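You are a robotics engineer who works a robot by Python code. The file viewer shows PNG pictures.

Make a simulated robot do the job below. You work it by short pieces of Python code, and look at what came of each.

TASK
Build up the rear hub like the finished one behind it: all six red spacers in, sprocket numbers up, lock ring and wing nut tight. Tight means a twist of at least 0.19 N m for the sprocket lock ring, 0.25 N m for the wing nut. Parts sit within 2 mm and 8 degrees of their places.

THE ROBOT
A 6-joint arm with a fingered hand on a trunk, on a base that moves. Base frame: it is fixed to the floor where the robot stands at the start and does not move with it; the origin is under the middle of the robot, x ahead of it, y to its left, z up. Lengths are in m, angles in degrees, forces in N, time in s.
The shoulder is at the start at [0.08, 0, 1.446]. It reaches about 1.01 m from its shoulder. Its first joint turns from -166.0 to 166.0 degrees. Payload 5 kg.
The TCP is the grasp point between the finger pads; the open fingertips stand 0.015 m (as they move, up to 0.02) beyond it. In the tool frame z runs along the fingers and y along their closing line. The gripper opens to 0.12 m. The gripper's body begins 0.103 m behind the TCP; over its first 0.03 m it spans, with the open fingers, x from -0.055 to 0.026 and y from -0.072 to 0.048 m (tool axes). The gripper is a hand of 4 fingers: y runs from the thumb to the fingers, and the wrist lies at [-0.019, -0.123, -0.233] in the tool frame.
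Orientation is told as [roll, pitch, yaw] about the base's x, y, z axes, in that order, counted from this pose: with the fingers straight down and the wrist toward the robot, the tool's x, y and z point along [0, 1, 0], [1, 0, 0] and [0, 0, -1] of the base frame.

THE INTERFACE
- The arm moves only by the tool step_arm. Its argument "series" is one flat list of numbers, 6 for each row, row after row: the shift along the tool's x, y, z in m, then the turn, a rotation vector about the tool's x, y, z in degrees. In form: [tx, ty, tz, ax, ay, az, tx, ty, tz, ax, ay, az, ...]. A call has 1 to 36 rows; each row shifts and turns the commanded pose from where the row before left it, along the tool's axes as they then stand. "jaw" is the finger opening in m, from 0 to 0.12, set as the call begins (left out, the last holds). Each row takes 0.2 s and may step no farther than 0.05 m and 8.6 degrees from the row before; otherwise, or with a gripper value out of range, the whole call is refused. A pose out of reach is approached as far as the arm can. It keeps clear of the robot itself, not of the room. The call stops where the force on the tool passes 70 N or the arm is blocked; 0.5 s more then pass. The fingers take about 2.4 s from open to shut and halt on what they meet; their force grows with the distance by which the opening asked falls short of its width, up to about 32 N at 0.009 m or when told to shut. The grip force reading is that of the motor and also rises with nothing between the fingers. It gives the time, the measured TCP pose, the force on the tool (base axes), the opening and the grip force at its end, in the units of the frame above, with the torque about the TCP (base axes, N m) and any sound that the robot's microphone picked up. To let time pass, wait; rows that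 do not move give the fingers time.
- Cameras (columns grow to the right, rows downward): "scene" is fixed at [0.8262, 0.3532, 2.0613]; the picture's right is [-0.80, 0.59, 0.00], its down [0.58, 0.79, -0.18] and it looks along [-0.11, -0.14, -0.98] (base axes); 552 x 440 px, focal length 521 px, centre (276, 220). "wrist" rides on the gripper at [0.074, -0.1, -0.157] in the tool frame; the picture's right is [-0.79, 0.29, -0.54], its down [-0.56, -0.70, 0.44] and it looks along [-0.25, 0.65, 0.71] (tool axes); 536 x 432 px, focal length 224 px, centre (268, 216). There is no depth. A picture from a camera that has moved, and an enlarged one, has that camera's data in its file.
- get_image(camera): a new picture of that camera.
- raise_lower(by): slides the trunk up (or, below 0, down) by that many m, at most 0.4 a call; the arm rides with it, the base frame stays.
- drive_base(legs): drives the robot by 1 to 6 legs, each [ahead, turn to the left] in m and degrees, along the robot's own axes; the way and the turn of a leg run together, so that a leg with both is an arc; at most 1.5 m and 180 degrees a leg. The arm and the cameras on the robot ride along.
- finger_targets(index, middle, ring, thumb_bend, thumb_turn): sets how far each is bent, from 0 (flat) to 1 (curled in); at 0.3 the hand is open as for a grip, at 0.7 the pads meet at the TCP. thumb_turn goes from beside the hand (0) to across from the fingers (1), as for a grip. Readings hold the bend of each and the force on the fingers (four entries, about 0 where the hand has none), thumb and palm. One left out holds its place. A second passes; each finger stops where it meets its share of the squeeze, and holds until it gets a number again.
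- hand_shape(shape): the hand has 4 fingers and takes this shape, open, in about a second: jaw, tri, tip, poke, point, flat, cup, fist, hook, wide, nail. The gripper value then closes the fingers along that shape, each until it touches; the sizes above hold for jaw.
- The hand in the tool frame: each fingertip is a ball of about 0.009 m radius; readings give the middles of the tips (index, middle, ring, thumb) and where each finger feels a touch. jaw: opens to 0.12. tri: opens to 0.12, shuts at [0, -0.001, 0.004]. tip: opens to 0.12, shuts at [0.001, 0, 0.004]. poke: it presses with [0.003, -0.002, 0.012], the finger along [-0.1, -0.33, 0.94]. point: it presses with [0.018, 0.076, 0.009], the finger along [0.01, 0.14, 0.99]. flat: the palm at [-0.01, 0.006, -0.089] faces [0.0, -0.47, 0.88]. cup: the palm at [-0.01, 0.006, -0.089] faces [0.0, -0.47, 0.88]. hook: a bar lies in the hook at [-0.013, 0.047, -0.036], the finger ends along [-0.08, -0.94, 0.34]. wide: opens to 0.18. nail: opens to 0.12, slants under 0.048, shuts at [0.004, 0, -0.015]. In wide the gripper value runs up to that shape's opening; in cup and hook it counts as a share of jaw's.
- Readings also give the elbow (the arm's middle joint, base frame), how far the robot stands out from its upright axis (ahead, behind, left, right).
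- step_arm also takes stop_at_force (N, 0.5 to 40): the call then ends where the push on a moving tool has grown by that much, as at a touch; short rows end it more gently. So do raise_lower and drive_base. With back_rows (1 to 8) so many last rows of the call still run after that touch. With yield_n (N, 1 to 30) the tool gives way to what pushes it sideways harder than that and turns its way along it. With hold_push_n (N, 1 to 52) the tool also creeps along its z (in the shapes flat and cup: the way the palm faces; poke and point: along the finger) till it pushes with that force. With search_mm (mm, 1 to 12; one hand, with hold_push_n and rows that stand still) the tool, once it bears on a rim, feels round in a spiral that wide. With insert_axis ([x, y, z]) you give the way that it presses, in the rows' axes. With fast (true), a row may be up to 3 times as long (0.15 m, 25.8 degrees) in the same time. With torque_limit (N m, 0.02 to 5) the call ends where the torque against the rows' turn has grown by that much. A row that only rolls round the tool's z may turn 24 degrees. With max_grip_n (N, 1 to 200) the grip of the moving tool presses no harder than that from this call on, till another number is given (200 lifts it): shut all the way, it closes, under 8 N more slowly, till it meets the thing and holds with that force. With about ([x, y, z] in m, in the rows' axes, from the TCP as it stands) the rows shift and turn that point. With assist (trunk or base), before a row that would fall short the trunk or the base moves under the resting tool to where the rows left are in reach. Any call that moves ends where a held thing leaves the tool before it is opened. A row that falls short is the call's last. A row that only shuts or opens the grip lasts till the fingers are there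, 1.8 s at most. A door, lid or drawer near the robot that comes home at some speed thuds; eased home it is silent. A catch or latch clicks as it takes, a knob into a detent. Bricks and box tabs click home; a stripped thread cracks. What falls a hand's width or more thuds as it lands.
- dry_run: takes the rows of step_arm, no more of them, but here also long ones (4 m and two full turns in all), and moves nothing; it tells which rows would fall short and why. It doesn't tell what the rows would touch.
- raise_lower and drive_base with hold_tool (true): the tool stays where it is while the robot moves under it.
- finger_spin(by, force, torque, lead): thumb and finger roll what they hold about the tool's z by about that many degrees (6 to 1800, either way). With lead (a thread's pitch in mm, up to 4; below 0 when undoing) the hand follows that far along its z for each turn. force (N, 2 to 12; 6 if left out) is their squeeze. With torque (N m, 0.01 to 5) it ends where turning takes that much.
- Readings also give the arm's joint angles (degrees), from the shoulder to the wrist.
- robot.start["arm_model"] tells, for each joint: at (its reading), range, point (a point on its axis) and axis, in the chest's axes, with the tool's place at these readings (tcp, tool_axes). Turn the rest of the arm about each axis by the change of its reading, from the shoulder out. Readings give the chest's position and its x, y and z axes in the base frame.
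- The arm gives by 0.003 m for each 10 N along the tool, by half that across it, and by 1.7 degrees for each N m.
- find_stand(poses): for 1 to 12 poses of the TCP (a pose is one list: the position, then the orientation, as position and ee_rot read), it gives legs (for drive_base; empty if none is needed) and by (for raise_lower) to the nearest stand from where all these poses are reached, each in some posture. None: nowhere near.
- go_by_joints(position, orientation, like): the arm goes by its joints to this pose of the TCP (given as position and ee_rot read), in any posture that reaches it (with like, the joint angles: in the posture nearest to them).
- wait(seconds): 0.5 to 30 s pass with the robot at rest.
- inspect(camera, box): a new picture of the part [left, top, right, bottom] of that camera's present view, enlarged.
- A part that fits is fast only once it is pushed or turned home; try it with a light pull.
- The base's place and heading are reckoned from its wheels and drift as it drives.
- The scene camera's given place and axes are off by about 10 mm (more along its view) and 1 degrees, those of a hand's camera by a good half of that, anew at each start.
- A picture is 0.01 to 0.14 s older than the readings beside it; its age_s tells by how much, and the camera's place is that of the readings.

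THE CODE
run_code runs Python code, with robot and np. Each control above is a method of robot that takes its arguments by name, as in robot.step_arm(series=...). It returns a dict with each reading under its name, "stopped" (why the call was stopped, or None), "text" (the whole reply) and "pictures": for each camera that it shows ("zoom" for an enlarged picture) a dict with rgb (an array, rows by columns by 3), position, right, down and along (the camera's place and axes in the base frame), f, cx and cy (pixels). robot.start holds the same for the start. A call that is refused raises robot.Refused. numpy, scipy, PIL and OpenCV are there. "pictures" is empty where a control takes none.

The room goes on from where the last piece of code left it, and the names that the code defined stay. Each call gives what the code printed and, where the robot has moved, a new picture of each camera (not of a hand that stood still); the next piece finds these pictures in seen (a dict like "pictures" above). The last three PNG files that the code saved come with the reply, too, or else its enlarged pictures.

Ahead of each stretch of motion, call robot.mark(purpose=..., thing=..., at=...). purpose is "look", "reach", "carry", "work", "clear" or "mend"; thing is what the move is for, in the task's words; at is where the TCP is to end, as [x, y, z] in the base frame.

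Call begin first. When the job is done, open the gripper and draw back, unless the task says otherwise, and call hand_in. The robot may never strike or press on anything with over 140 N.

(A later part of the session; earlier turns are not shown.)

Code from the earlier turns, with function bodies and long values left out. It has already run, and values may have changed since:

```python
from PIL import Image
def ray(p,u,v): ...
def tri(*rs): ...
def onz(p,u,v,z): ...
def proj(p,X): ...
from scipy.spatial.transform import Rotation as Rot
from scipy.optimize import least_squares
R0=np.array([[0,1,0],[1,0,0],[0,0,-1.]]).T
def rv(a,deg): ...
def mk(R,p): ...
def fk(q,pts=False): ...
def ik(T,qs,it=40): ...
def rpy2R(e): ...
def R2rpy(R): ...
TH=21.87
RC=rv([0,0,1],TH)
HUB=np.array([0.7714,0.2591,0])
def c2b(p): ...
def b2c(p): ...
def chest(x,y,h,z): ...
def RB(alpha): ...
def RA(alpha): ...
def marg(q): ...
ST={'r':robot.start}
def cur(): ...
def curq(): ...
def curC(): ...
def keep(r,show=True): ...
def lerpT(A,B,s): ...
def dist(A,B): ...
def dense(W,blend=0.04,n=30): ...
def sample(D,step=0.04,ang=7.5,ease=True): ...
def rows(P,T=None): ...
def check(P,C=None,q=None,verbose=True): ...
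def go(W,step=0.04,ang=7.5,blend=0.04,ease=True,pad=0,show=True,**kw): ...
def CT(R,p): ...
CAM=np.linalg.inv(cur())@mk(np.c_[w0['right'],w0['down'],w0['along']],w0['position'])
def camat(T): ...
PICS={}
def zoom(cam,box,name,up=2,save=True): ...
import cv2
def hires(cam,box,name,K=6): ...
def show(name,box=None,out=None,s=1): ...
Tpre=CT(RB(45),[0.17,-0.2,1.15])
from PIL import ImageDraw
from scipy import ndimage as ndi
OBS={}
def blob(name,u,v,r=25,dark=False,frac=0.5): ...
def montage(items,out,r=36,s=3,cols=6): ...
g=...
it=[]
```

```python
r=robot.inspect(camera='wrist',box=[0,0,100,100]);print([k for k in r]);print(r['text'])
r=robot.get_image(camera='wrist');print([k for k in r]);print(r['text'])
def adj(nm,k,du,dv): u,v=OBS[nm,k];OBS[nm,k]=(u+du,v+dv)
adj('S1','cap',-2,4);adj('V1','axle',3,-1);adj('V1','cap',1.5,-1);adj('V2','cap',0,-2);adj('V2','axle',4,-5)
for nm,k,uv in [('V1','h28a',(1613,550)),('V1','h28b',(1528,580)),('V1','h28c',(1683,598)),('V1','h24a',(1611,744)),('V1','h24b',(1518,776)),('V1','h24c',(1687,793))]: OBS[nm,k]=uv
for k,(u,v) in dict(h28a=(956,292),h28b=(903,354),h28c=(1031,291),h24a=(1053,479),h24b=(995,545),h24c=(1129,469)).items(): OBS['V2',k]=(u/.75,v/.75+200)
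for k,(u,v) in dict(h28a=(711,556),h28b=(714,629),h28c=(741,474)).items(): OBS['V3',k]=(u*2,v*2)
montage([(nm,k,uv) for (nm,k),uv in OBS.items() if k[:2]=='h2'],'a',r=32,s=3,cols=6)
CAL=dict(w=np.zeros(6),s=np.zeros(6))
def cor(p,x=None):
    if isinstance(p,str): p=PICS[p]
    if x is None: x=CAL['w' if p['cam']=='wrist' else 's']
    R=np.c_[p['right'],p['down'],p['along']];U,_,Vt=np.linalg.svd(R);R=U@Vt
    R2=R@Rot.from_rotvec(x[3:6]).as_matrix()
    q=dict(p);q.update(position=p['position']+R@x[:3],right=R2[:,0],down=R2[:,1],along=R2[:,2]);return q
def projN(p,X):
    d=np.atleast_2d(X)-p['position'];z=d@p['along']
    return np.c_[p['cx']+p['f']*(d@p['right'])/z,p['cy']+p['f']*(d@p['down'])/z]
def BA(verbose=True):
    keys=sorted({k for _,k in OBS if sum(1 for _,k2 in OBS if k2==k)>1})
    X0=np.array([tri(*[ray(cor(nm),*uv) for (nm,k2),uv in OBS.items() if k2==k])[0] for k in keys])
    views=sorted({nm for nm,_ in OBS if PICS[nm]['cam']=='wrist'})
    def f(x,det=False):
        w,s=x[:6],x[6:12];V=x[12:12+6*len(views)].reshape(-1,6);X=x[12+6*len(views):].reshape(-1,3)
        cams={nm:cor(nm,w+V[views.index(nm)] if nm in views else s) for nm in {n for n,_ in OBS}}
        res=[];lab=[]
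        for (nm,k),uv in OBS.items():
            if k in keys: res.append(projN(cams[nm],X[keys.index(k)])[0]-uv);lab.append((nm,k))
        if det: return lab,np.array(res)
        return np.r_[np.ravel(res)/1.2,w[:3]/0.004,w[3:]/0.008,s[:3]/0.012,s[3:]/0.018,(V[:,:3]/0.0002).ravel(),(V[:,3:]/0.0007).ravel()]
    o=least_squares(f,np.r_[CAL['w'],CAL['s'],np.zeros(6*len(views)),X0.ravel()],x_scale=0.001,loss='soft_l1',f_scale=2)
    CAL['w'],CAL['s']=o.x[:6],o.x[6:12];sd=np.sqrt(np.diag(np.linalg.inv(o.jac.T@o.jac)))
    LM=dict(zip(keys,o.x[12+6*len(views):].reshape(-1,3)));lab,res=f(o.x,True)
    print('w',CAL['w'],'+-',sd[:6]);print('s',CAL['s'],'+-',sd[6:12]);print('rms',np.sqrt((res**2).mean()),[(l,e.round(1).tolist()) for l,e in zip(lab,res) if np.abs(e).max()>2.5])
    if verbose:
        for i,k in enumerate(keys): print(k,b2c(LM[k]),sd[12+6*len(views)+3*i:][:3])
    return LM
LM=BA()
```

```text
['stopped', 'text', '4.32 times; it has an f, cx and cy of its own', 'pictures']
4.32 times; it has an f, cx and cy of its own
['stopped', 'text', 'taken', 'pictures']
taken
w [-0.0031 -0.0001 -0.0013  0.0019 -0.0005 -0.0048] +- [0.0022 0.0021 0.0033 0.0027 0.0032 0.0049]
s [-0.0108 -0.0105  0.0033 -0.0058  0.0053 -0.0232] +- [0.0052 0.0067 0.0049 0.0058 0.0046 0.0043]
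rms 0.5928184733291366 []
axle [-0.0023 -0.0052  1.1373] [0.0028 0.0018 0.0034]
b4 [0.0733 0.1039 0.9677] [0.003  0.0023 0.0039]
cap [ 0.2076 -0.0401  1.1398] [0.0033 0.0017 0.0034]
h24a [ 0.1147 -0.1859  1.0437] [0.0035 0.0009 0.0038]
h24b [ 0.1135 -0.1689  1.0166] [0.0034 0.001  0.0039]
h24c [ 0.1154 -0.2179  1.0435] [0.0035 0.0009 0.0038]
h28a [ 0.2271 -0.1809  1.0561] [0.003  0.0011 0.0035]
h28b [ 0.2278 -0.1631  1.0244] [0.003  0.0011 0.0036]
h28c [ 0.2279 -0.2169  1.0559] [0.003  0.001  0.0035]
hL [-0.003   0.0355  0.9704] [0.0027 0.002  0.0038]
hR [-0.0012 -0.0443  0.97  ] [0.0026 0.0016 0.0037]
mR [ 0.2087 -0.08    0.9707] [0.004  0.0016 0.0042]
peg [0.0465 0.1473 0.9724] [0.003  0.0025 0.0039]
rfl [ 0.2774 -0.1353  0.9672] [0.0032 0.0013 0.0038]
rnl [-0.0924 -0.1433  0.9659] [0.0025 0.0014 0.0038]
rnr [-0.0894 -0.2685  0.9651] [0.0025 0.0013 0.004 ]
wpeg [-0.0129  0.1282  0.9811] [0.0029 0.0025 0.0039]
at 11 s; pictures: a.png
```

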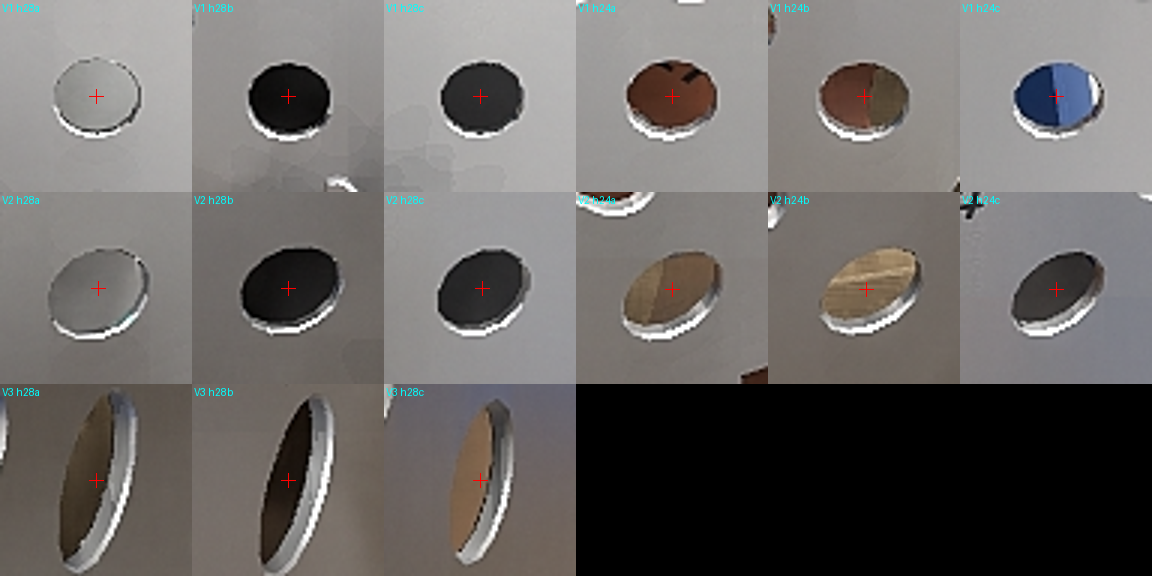

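```python
def BA(verbose=True):
    keys=sorted({k for _,k in OBS if sum(1 for _,k2 in OBS if k2==k)>1 or k in('b1','b2','b3','mL')})
    def init(k):
        rs=[ray(cor(nm),*uv) for (nm,k2),uv in OBS.items() if k2==k]
        if len(rs)>1: return tri(*rs)[0]
        o,d=rs[0];return o+d*(0.967-o[2])/d[2]
    X0=np.array([init(k) for k in keys])
    views=sorted({nm for nm,_ in OBS if PICS[nm]['cam']=='wrist'})
    def f(x,det=False):
        w,s=x[:6],x[6:12];V=x[12:12+6*len(views)].reshape(-1,6);X=dict(zip(keys,x[12+6*len(views):].reshape(-1,3)))
        cams={nm:cor(nm,w+V[views.index(nm)] if nm in views else s) for nm in {n for n,_ in OBS}}
        res=[];lab=[]
        for (nm,k),uv in OBS.items():
            if k in keys: res.append(projN(cams[nm],X[k])[0]-uv);lab.append((nm,k))
        if det: return lab,np.array(res)
        c=[X[k][2]-X['rfl'][2] for k in('rnl','rnr','b1','b2','b3','b4')]+[X[k][2]-X['hL'][2] for k in('hR','mL','mR')]
        c+=list(X['axle'][:2]-(X['hL']+X['hR'])[:2]/2)+list(X['cap'][:2]-(X['mL']+X['mR'])[:2]/2)
        return np.r_[np.ravel(res)/1.0,np.array(c)/0.0003,w[:3]/0.004,w[3:]/0.008,s[:3]/0.012,s[3:]/0.018,(V[:,:3]/0.0002).ravel(),(V[:,3:]/0.0007).ravel()]
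    o=least_squares(f,np.r_[CAL['w'],CAL['s'],np.zeros(6*len(views)),X0.ravel()],x_scale=0.001,loss='soft_l1',f_scale=2)
    CAL['w'],CAL['s']=o.x[:6],o.x[6:12];sd=np.sqrt(np.diag(np.linalg.inv(o.jac.T@o.jac)))
    LM=dict(zip(keys,o.x[12+6*len(views):].reshape(-1,3)));lab,res=f(o.x,True)
    print('w',CAL['w'],'+-',sd[:6]);print('s',CAL['s'],'+-',sd[6:12]);print('rms',np.sqrt((res**2).mean()),[(l,e.round(1).tolist()) for l,e in zip(lab,res) if np.abs(e).max()>2.5])
    if verbose:
        for i,k in enumerate(keys): print(k,b2c(LM[k]),sd[12+6*len(views)+3*i:][:3])
    return LM
LM=BA()
def toolof(p):
    if isinstance(p,str): p=PICS[p]
    R=np.c_[p['right'],p['down'],p['along']];U,_,Vt=np.linalg.svd(R)
    return mk(U@Vt,p['position'])@np.linalg.inv(CAM)
def circ(c,n,r,N=90,a0=0,a1=360):
    n=np.array(n,float)/np.linalg.norm(n);a=np.cross(n,[0,0,1.] if abs(n[2])<0.9 else [0,1.,0]);a/=np.linalg.norm(a);b=np.cross(n,a)
    t=np.radians(np.linspace(a0,a1,N));return np.array(c)+r*(np.outer(np.cos(t),a)+np.outer(np.sin(t),b))
def ball(p,c,r):
    d=np.array(c)-p['position'];D=np.linalg.norm(d);return circ(p['position']+d*(1-r*r/D/D),d,r*np.sqrt(1-r*r/D/D))
def overlay(name,curves,out,box=None,s=1,dots=False,m=40):
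    p=cor(name);U=[projN(p,c) for c in curves]
    if box is None:
        A=np.vstack(U);box=(int(A[:,0].min()-m),int(A[:,1].min()-m),int(A[:,0].max()+m),int(A[:,1].max()+m))
    im=Image.fromarray(p['rgb']).crop(box)
    if s=='fit': s=min(900/im.width,900/im.height,5)
    im=im.resize((int(im.width*s),int(im.height*s)),Image.BICUBIC);d=ImageDraw.Draw(im)
    cols=[(255,0,0),(0,255,0),(0,200,255),(255,255,0),(255,0,255)]
    for i,u in enumerate(U):
        u=(u-box[:2])*s
        if dots or len(u)<3:
            for a,b in u: d.ellipse([a-1.2,b-1.2,a+.8,b+.8],fill=cols[i%5])
        else: d.line([tuple(x) for x in u-.5],fill=cols[i%5])
    if out: im.save(out+'.png')
    return im
def tipballs(name,T=None,idx=(0,1,2,3)):
    p=cor(name);T=toolof(name) if T is None else T
    return [ball(p,T[:3,:3]@PICS[name]['tips'][i]+T[:3,3],0.009) for i in idx]
def side(ims,out,h=None):
    if h: ims=[i.resize((int(i.width*h/i.height),h),Image.LANCZOS) for i in ims]
    im=Image.new('RGB',(sum(i.width for i in ims),max(i.height for i in ims)));x=0
    for i in ims: im.paste(i,(x,0));x+=i.width
    im.save(out+'.png')
side([overlay(n,tipballs(n,idx=(i,)),None,s=2,m=50) for n in('V1','V3') for i in(0,3)],'a',h=400)
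hires('scene',[60,190,190,345],'S3')
overlay('S3',tipballs('S3',toolof('V3')),'b',s=1.5,m=80)
overlay('S1',tipballs('S1',toolof('V1')),'c',s=2,m=80);
```

```text
w [-0.0031  0.0004 -0.0017  0.0024 -0.002  -0.0092] +- [0.002  0.0018 0.0033 0.0015 0.0024 0.002 ]
s [-0.0092 -0.0075  0.0029 -0.0023  0.0039 -0.025 ] +- [0.003  0.0036 0.0045 0.0022 0.0024 0.003 ]
rms 0.5451828520864131 []
axle [-0.0029 -0.005   1.1365] [0.0026 0.0014 0.0033]
b1 [-0.0983  0.0999  0.966 ] [0.0026 0.0019 0.0037]
b2 [-0.1033  0.3253  0.966 ] [0.0029 0.0029 0.0037]
b3 [0.0673 0.3292 0.966 ] [0.003  0.003  0.0037]
b4 [0.0723 0.104  0.9661] [0.0027 0.002  0.0037]
cap [ 0.2075 -0.0395  1.1387] [0.0029 0.0015 0.0033]
h24a [ 0.1145 -0.1858  1.0432] [0.0032 0.0008 0.0037]
h24b [ 0.1132 -0.1689  1.0161] [0.0032 0.0009 0.0038]
h24c [ 0.1153 -0.2178  1.0431] [0.0033 0.0008 0.0037]
h28a [ 0.2272 -0.1805  1.0553] [0.0029 0.001  0.0035]
h28b [ 0.2277 -0.1628  1.0236] [0.0029 0.0011 0.0035]
h28c [ 0.2281 -0.2166  1.0553] [0.003  0.0009 0.0035]
hL [-0.0039  0.0352  0.9693] [0.0026 0.0016 0.0037]
hR [-0.002  -0.0446  0.9692] [0.0025 0.0013 0.0037]
mL [0.2066 0.0001 0.9693] [0.003  0.0017 0.0037]
mR [ 0.2084 -0.0797  0.9694] [0.003  0.0014 0.0037]
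peg [0.0454 0.1473 0.9708] [0.0027 0.0021 0.0037]
rfl [ 0.2772 -0.1349  0.966 ] [0.003  0.0013 0.0037]
rnl [-0.0932 -0.1437  0.966 ] [0.0025 0.001  0.0037]
rnr [-0.0898 -0.2688  0.966 ] [0.0025 0.0009 0.0037]
wpeg [-0.0141  0.1281  0.9797] [0.0026 0.002  0.0036]
at 11 s; pictures: a.png, b.png, c.png
```

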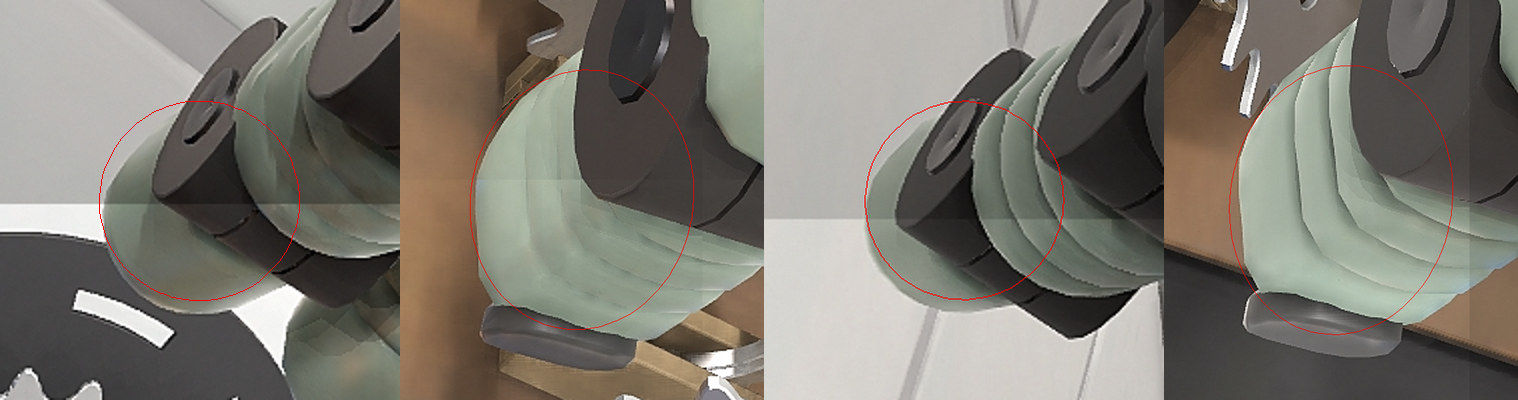

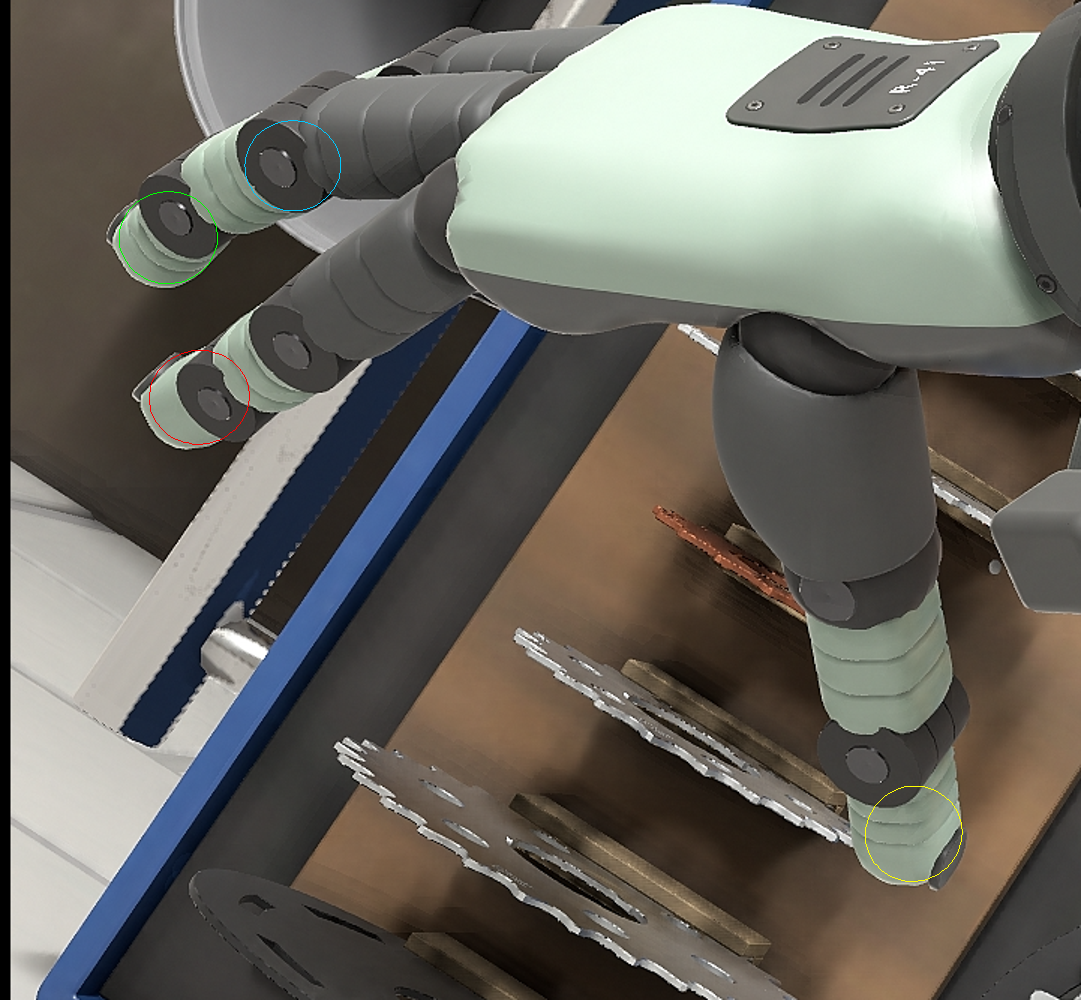

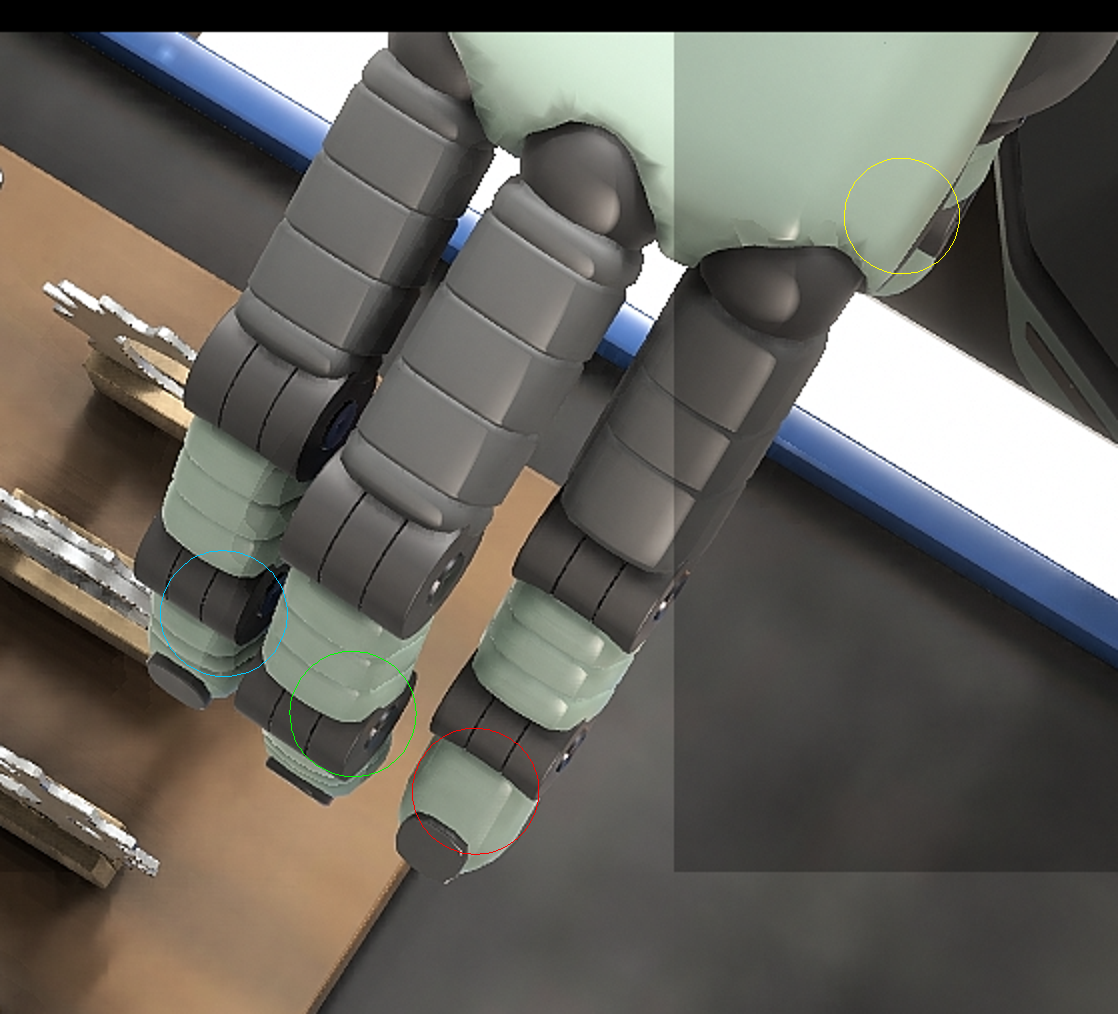

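```python
def setframe():
    global TH,RC,HUB
    d=LM['rfl']-LM['rnl'];TH=np.degrees(np.arctan2(d[1],d[0]));RC=rv([0,0,1],TH);HUB=np.r_[LM['axle'][:2],0];print('TH',TH,HUB)
setframe()
for k in LM: print(k,b2c(LM[k]),end='; ')
def rect(name,c,ex,ey,half,res=0.0002):
    p=cor(name);n=int(2*half/res);g=(np.arange(n)+.5)*res-half
    A,B=np.meshgrid(g,g);X=np.array(c)+A.reshape(-1,1)*ex-B.reshape(-1,1)*ey
    U=(projN(p,X)-.5).astype(np.float32).reshape(n,n,2)
    return cv2.remap(p['rgb'],U[...,0],U[...,1],cv2.INTER_CUBIC)
def grid(a,half,res=0.0002,step=0.01,rings=()):
    im=Image.fromarray(a);d=ImageDraw.Draw(im);n=im.width
    for k in range(-int(half/step),int(half/step)+1):
        x=n/2+k*step/res-.5;d.line([x,0,x,8 if k else n],fill=(0,255,0));d.line([0,x,8 if k else n,x],fill=(0,255,0))
    for r in rings: d.ellipse([n/2-r/res-.5,n/2-r/res-.5,n/2+r/res-.5,n/2+r/res-.5],outline=(255,0,0))
    return im
EX,EY,EZ=RC.T
side([grid(rect(n,c2b([0.2645,-0.2005,1.034]),-EY,EZ,0.075,0.0003),0.075,0.0003,rings=(0.068,)) for n in('V1','V2','V3')],'a')
side([grid(rect(n,c2b([0.2265,-0.1995,1.024]),-EY,EZ,0.075,0.0003),0.075,0.0003,rings=(0.058,)) for n in('V1','V2','V3')],'b')
side([grid(rect(n,c2b([0,0,1.092]),-EY,EX,0.025,0.0001),0.025,0.0001,rings=(0.017,)) for n in('V1','V2','S1')],'c')
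```

```text
TH 23.235031687405908 [0.7706 0.2534 0.    ]
axle [0.     0.     1.1365]; b1 [-0.0928  0.1071  0.966 ]; b2 [-0.0925  0.3326  0.966 ]; b3 [0.0782 0.3324 0.966 ]; b4 [0.0777 0.1071 0.9661]; cap [ 0.2095 -0.0395  1.1387]; h24a [ 0.1131 -0.1835  1.0432]; h24b [ 0.1121 -0.1666  1.0161]; h24c [ 0.1131 -0.2156  1.0431]; h28a [ 0.2258 -0.181   1.0553]; h28b [ 0.2268 -0.1633  1.0236]; h28c [ 0.2259 -0.2171  1.0553]; hL [-0.0001  0.0402  0.9693]; hR [-0.0001 -0.0397  0.9692]; mL [0.2095 0.0001 0.9693]; mR [ 0.2094 -0.0798  0.9694]; peg [0.0519 0.1511 0.9708]; rfl [ 0.2769 -0.1366  0.966 ]; rnl [-0.0936 -0.1366  0.966 ]; rnr [-0.0932 -0.2617  0.966 ]; wpeg [-0.008   0.1333  0.9797];
at 11 s; pictures: a.png, b.png, c.png
```

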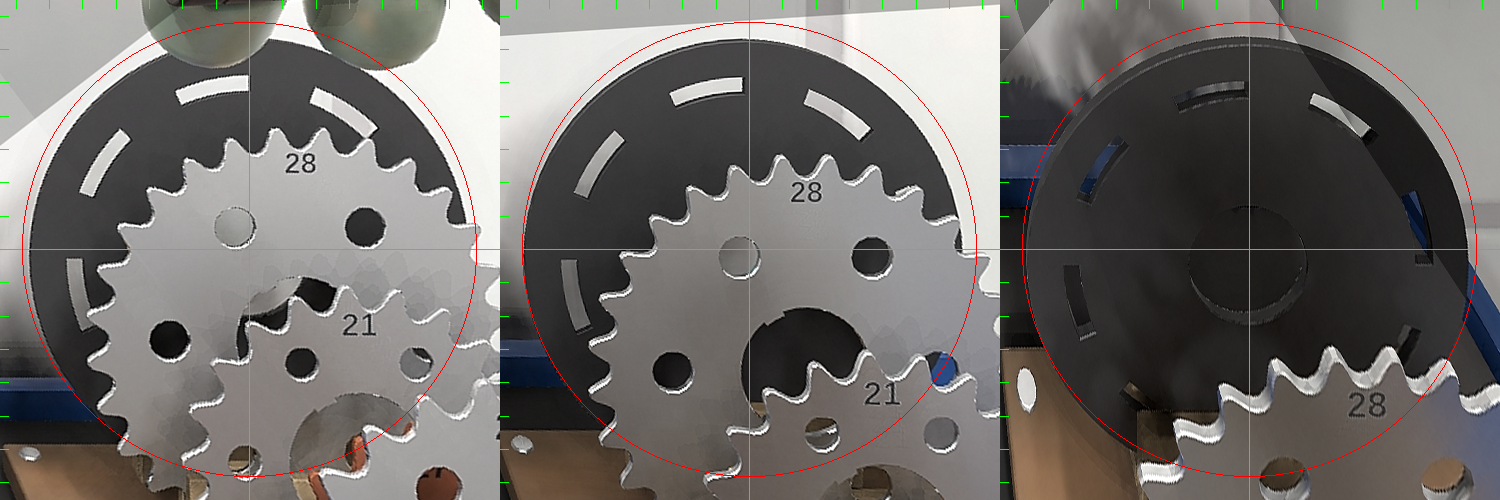

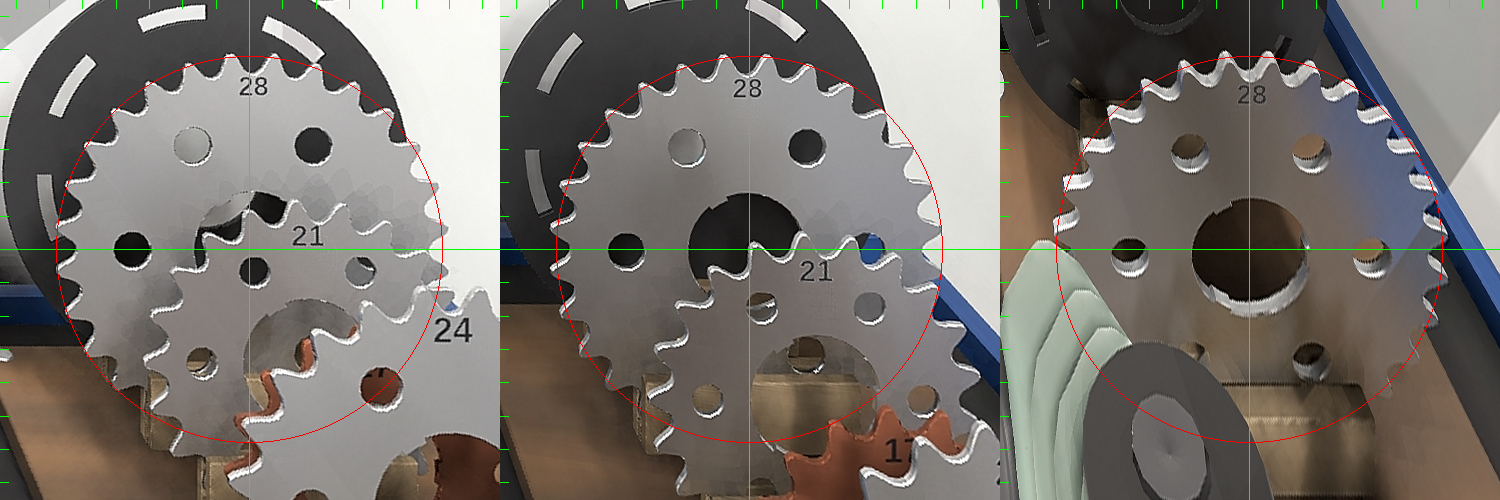

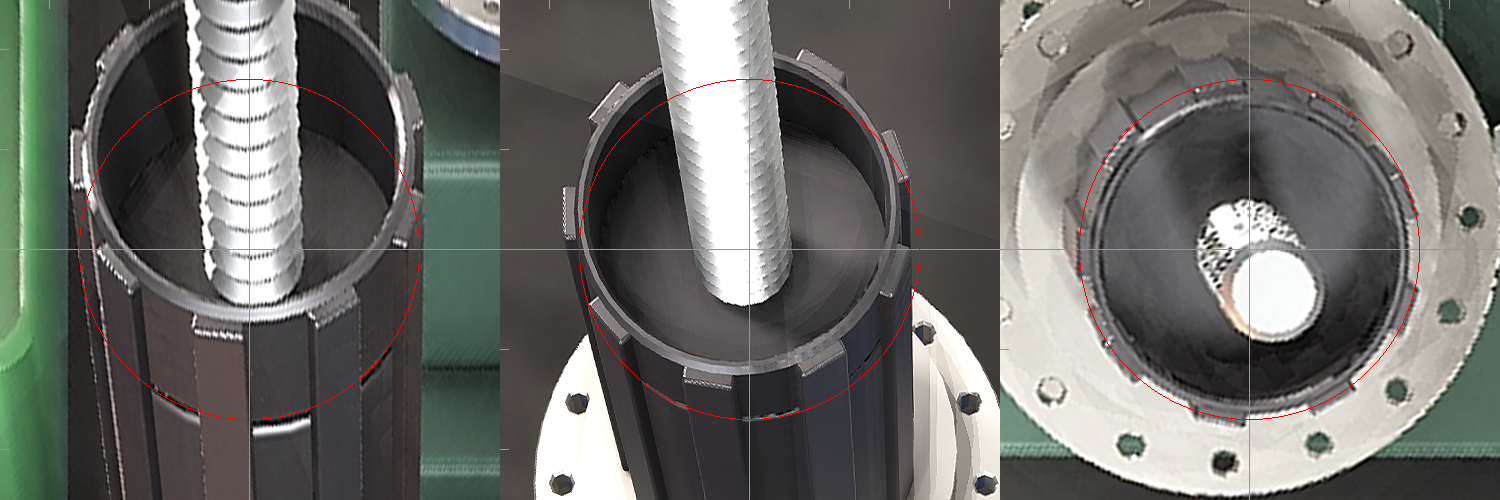

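```python
side([grid(rect(n,c2b([0,0,1.0978]),-EY,EX,0.02,0.00007),0.02,0.00007,rings=(0.01725,0.01625)) for n in('V1','V2','S1')],'a')
side([grid(rect(n,c2b([x,-0.1992,0.965+R]),-EY,EZ,0.024,0.00009),0.024,0.00009,rings=(0.0177,)) for n,x,R in(('V1',-0.0775,0.0325),('V2',0.1126,0.0506),('V2',0.0745,0.0366))],'b')
cs=[circ(c2b([0,0,z]),EZ,r) for z,r in((1.0978,0.01725),(1.0578,0.01725),(1.0578,0.022),(1.0538,0.029),(1.1365,0.004),(1.090,0.005))]
side([overlay(n,cs,None,s='fit') for n in('V1','V2')],'c',h=850)
```

```text
at 11 s; pictures: a.png, b.png, c.png
```

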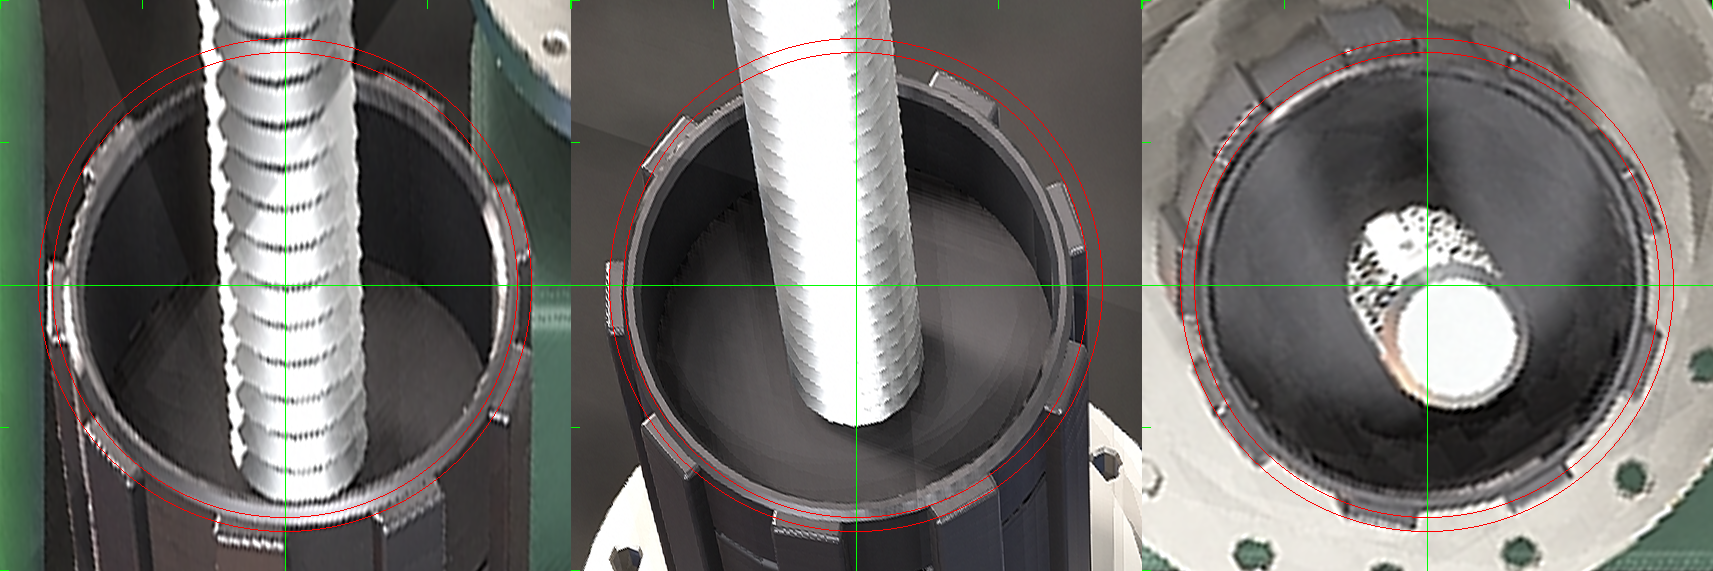

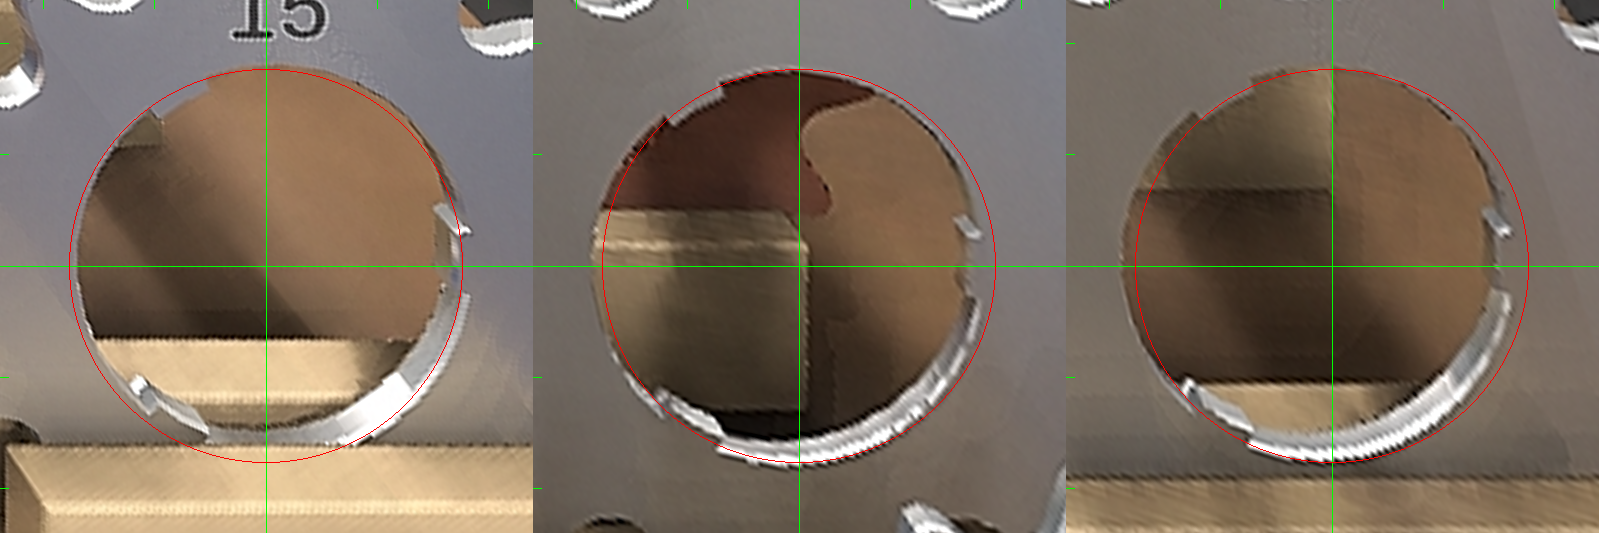

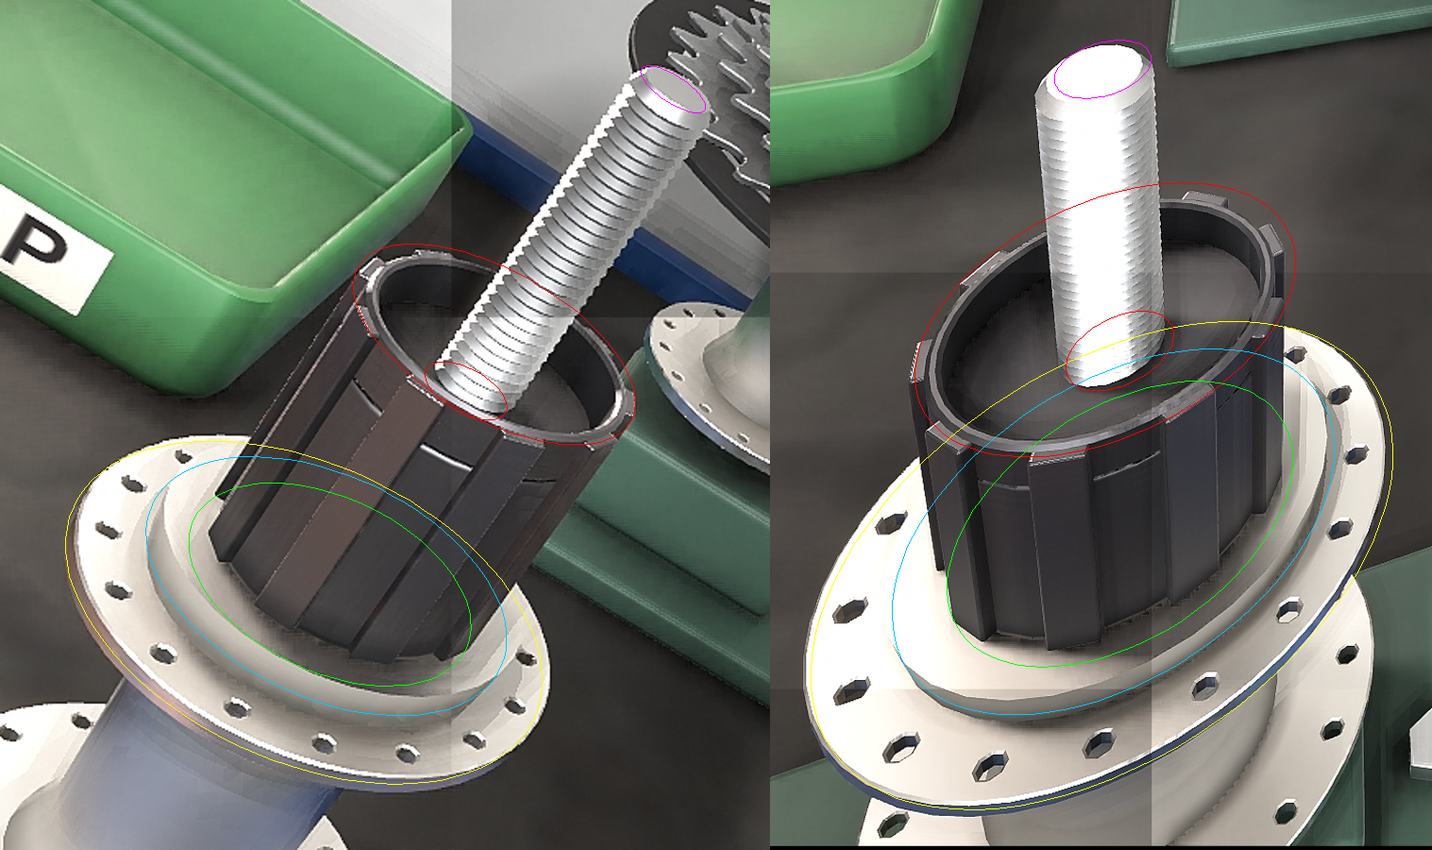

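```python
p=cor('S3');A=np.vstack([projN(p,c) for c in tipballs('S3',toolof('V3'))]);bx=np.array([int(A[:,0].min()-80),int(A[:,1].min()-80)])
Ti=np.linalg.inv(toolof('V3'))
for n,w,s in [('thIP',(1512,1290),(866,765)),('thMCP',(1744,1060),(826,600)),('iDIP',(1730,372),(215,402)),('iPIP',(1810,326),(291,351))]:
    X,e=tri(ray(cor('V3'),*w),ray(p,*(np.array(s)/1.5+bx)));print(n,(Ti@np.r_[X,1])[:3],np.round(e,4))
# points on hand mid-plane seen by the scene camera
def onplane(p,uv,T,x):
    o,d=ray(p,*uv);Ti=np.linalg.inv(T);o=(Ti@np.r_[o,1])[:3];d=Ti[:3,:3]@d;return o+d*(x-o[0])/d[0]
for n,s,x in [('thbase',(820,345),0),('thmid',(825,450),0),('thmidL',(713,430),0),('thmidR',(933,450),0),('iMCP',(450,215),0.008),('ipalm',(560,333),0.01),('iprox',(380,290),0.008)]:
    print(n,onplane(p,np.array(s)/1.5+bx,toolof('V3'),x))
DISC={'guard':(0.2655,0.066,0),28:(0.2272,0.0587,28),21:(0.1895,0.0446,21),'rust':(0.1515,0.0366,17),24:(0.1136,0.0506,24),17:(0.0755,0.0366,17),13:(0.0375,0.0285,13),19:(-0.0005,0.0406,19),12:(-0.0385,0.0265,12),15:(-0.0765,0.0325,15)}
cs=[circ(c2b([x,-0.1992,0.965+R]),EX,R) for x,R,N in DISC.values()]
overlay('S1',cs[:5],'a',s=2.2);overlay('z4',cs[4:],'b',s=2.2);
```

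```text
thIP [ 0.0059 -0.0684 -0.0187] [0.0005 0.0005]
thMCP [ 0.0048 -0.0486 -0.0487] [0.0004 0.0004]
iDIP [ 0.0173  0.0735 -0.014 ] [0.0002 0.0002]
iPIP [ 0.0195  0.0601 -0.0411] [0.0005 0.0005]
thbase [ 0.     -0.0282 -0.0988]
thmid [ 0.     -0.0361 -0.0769]
thmidL [ 0.     -0.0146 -0.0648]
thmidR [ 0.     -0.0551 -0.0925]
iMCP [ 0.008   0.0434 -0.0819]
ipalm [ 0.01    0.0152 -0.0744]
iprox [ 0.008   0.0525 -0.0548]
at 11 s; pictures: a.png, b.png
```

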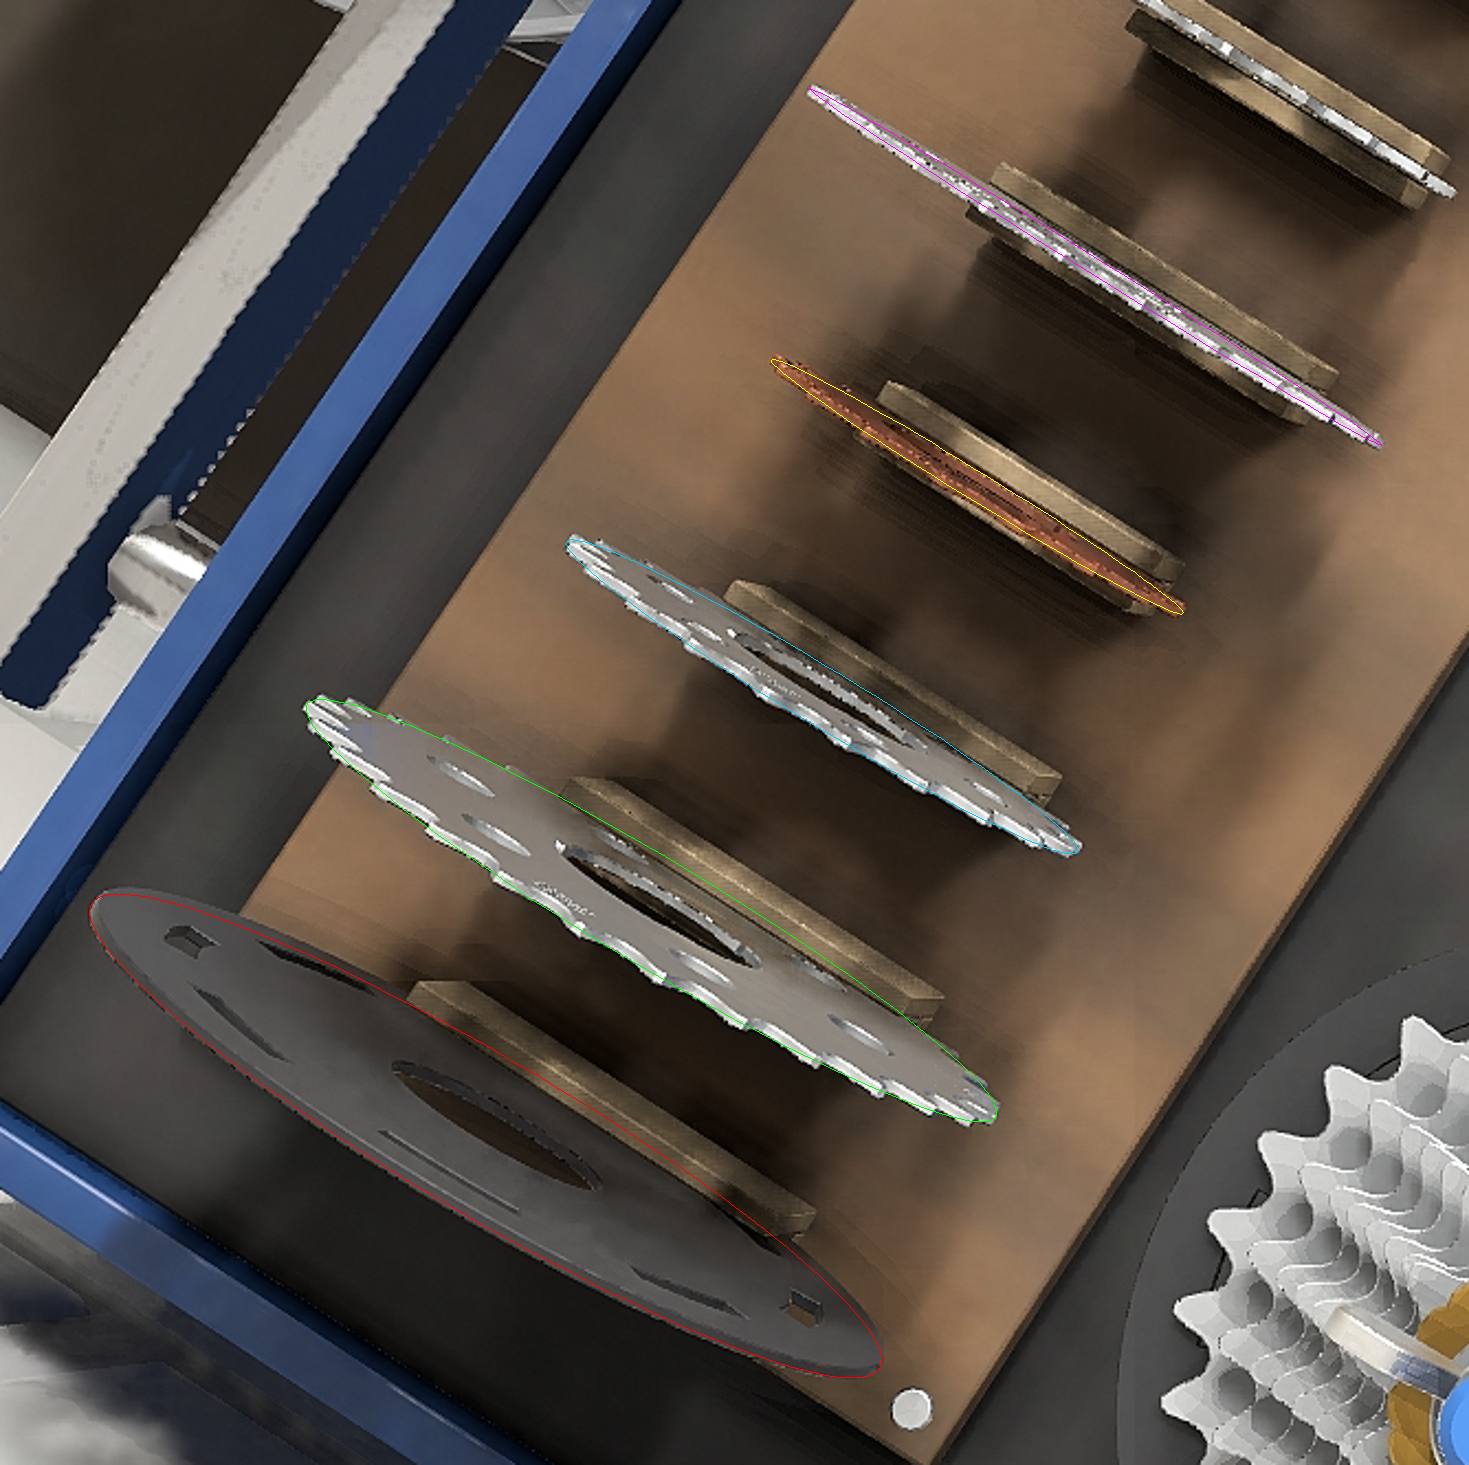

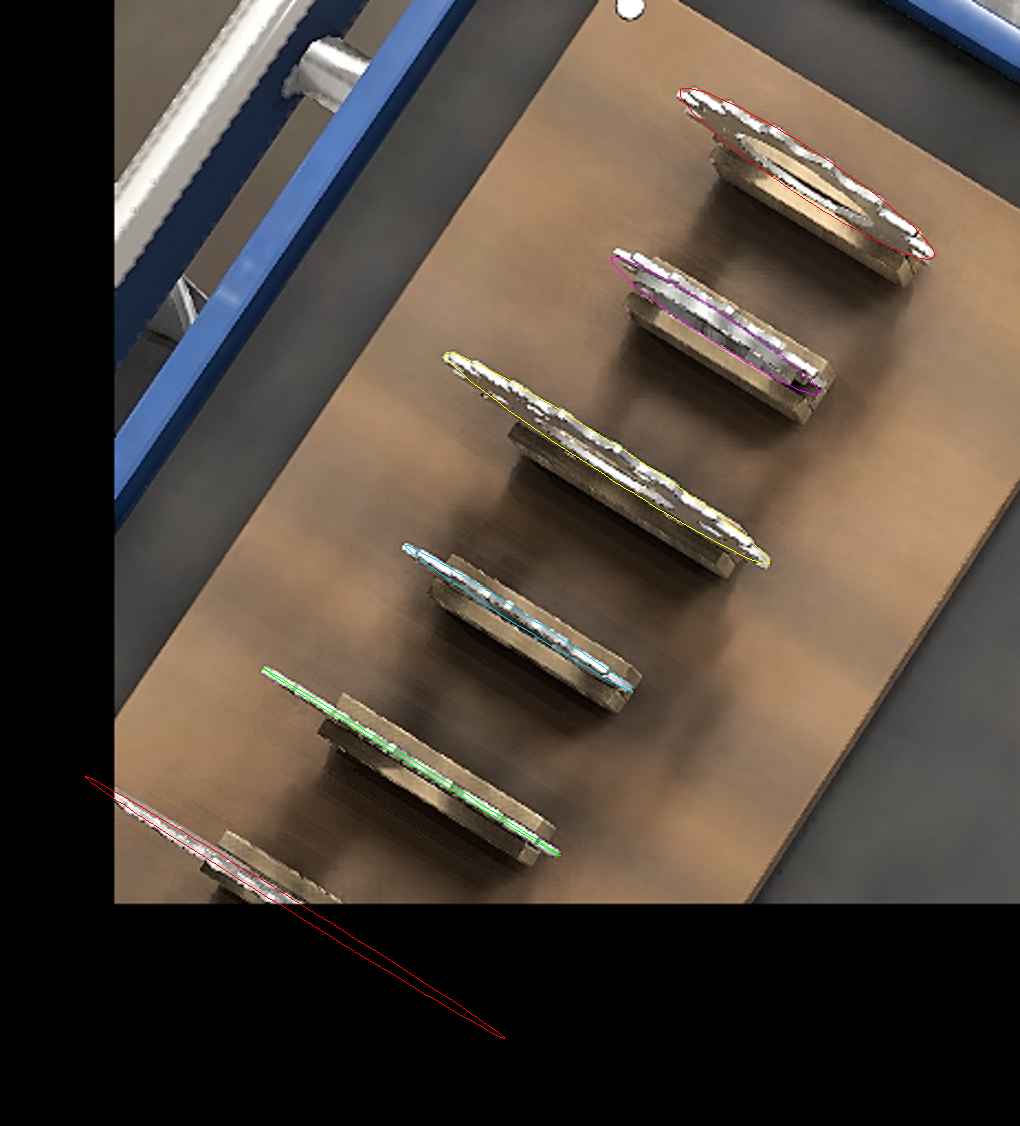

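```python
side([Image.fromarray(rect(n,c2b([0.335,-0.2,1.15]),-EY,EZ,0.2,0.0008)) for n in('V1','V2','V3')],'a')
print(b2c(tri(ray(cor('V2'),1050/.75,75/.75+200),ray(cor('V3'),515*2,275*2))[0]),tri(ray(cor('V2'),1050/.75,75/.75+200),ray(cor('V3'),515*2,275*2))[1])
Ci=np.linalg.inv(curC())
def t(n,T,q=None):
    q,e=ik(Ci@T,curq() if q is None else q);print(n,q.round(0),round(e,4),round(marg(q)));return q
q=t('pick',CT(R0,[0.2655,-0.1992,1.09]))
t('pick up',CT(R0,[0.2655,-0.1992,1.14]))
for yaw,qs in ((80,[-50,10,100,-40,-80,-60]),(120,[-40,10,110,-30,-70,-120]),(160,[-30,10,110,0,-60,-160]),(240,[0,10,110,30,-70,120])):
    R=rv([0,0,1],yaw)@rv([0,1,0],90)@R0
    for z in(1.07,1.17): t('place %d'%yaw,CT(R,-R[:,2]*0.055+[0,0,z]),qs)
```

```text
[ 0.3369 -0.2576  1.1243] [0.0017298525427636888, 0.0017298525427638044]
pick [ -9.  54.  41.  10. -60. -16.] 0.0 39
pick up [ -9.  55.  48.   9. -67. -15.] 0.0 46
place 80 [ -52.   58.   13.  -39. -106.  -49.] 0.032 9
place 80 [ -52.   52.   41.  -47. -122.  -67.] 0.0 -7
place 120 [ -61.   19.   83.  -54. -103.  -95.] 0.0 12
place 120 [ -61.   22.   95.  -58. -111. -109.] 0.0 4
place 160 [ -55.   -8.  116.  -41.  -73. -129.] 0.0 31
place 160 [ -55.   -3.  129.  -39.  -87. -140.] 0.0 18
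place 240 [  4.   6. 101.  54. -98. 105.] 0.0 17
place 240 [   4.   10.  113.   57. -107.  118.] 0.0 8
at 11 s; pictures: a.png
```

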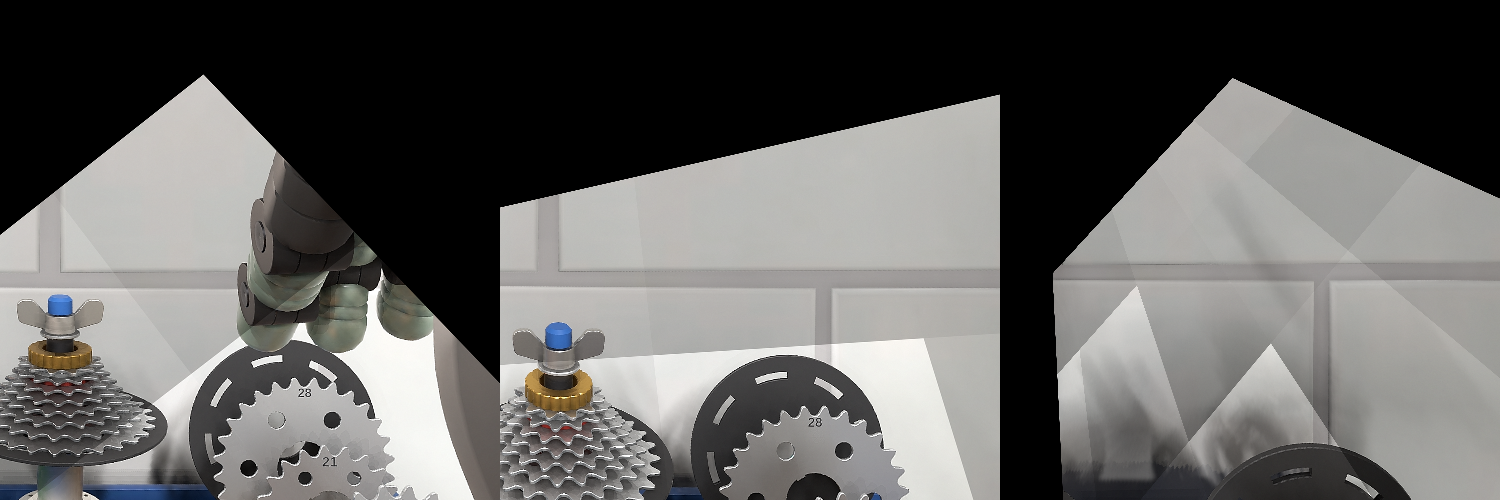

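```python
def settle():
    # pose at rest, from the hand camera's stated place (no motion)
    p=robot.get_image(camera='wrist')['pictures']['wrist'];T=toolof(p)
    ST['r']=dict(ST['r']);ST['r']['position']=list(T[:3,3]);ST['r']['ee_rot']=list(R2rpy(T[:3,:3]));return T
print(b2c(settle()[:3,3]),ST['r']['ee_rot'])
r=keep(robot.hand_shape(shape='tri'));print(r['bend'],r['fingertips'])
print((np.linalg.inv(cur())@(settle()@CAM)))
```

```text
[ 0.168  -0.1974  1.1525] [np.float64(45.18166532090233), np.float64(-0.1424201660568673), np.float64(-68.26958391221413)]
t 11.9 pos [1.0016, 0.1388, 1.1517] cart [ 0.1671 -0.1965  1.1517] rot [44.9, 0.1, -68.2] F [-0.6, 0.0, -0.8] T [-0.01, -0.02, -0.01] w 0.1141 ff [0.0, 0.0, 0.0, 0.0, 0.0, 0.0]  
[0.3, 0.3, 0.92, 0.33, 0.97] [[0.0107, 0.0692, 0.0042], [-0.012, 0.0696, 0.0041], [-0.034, -0.0086, -0.0575], [0.0004, -0.0694, 0.0014]]
[[-0.7911 -0.5579 -0.2508  0.0746]
 [ 0.2872 -0.7008  0.6531 -0.0984]
 [-0.54    0.4446  0.7146 -0.1568]
 [ 0.      0.      0.      1.    ]]
at 12 s; pictures: scene, wrist
```

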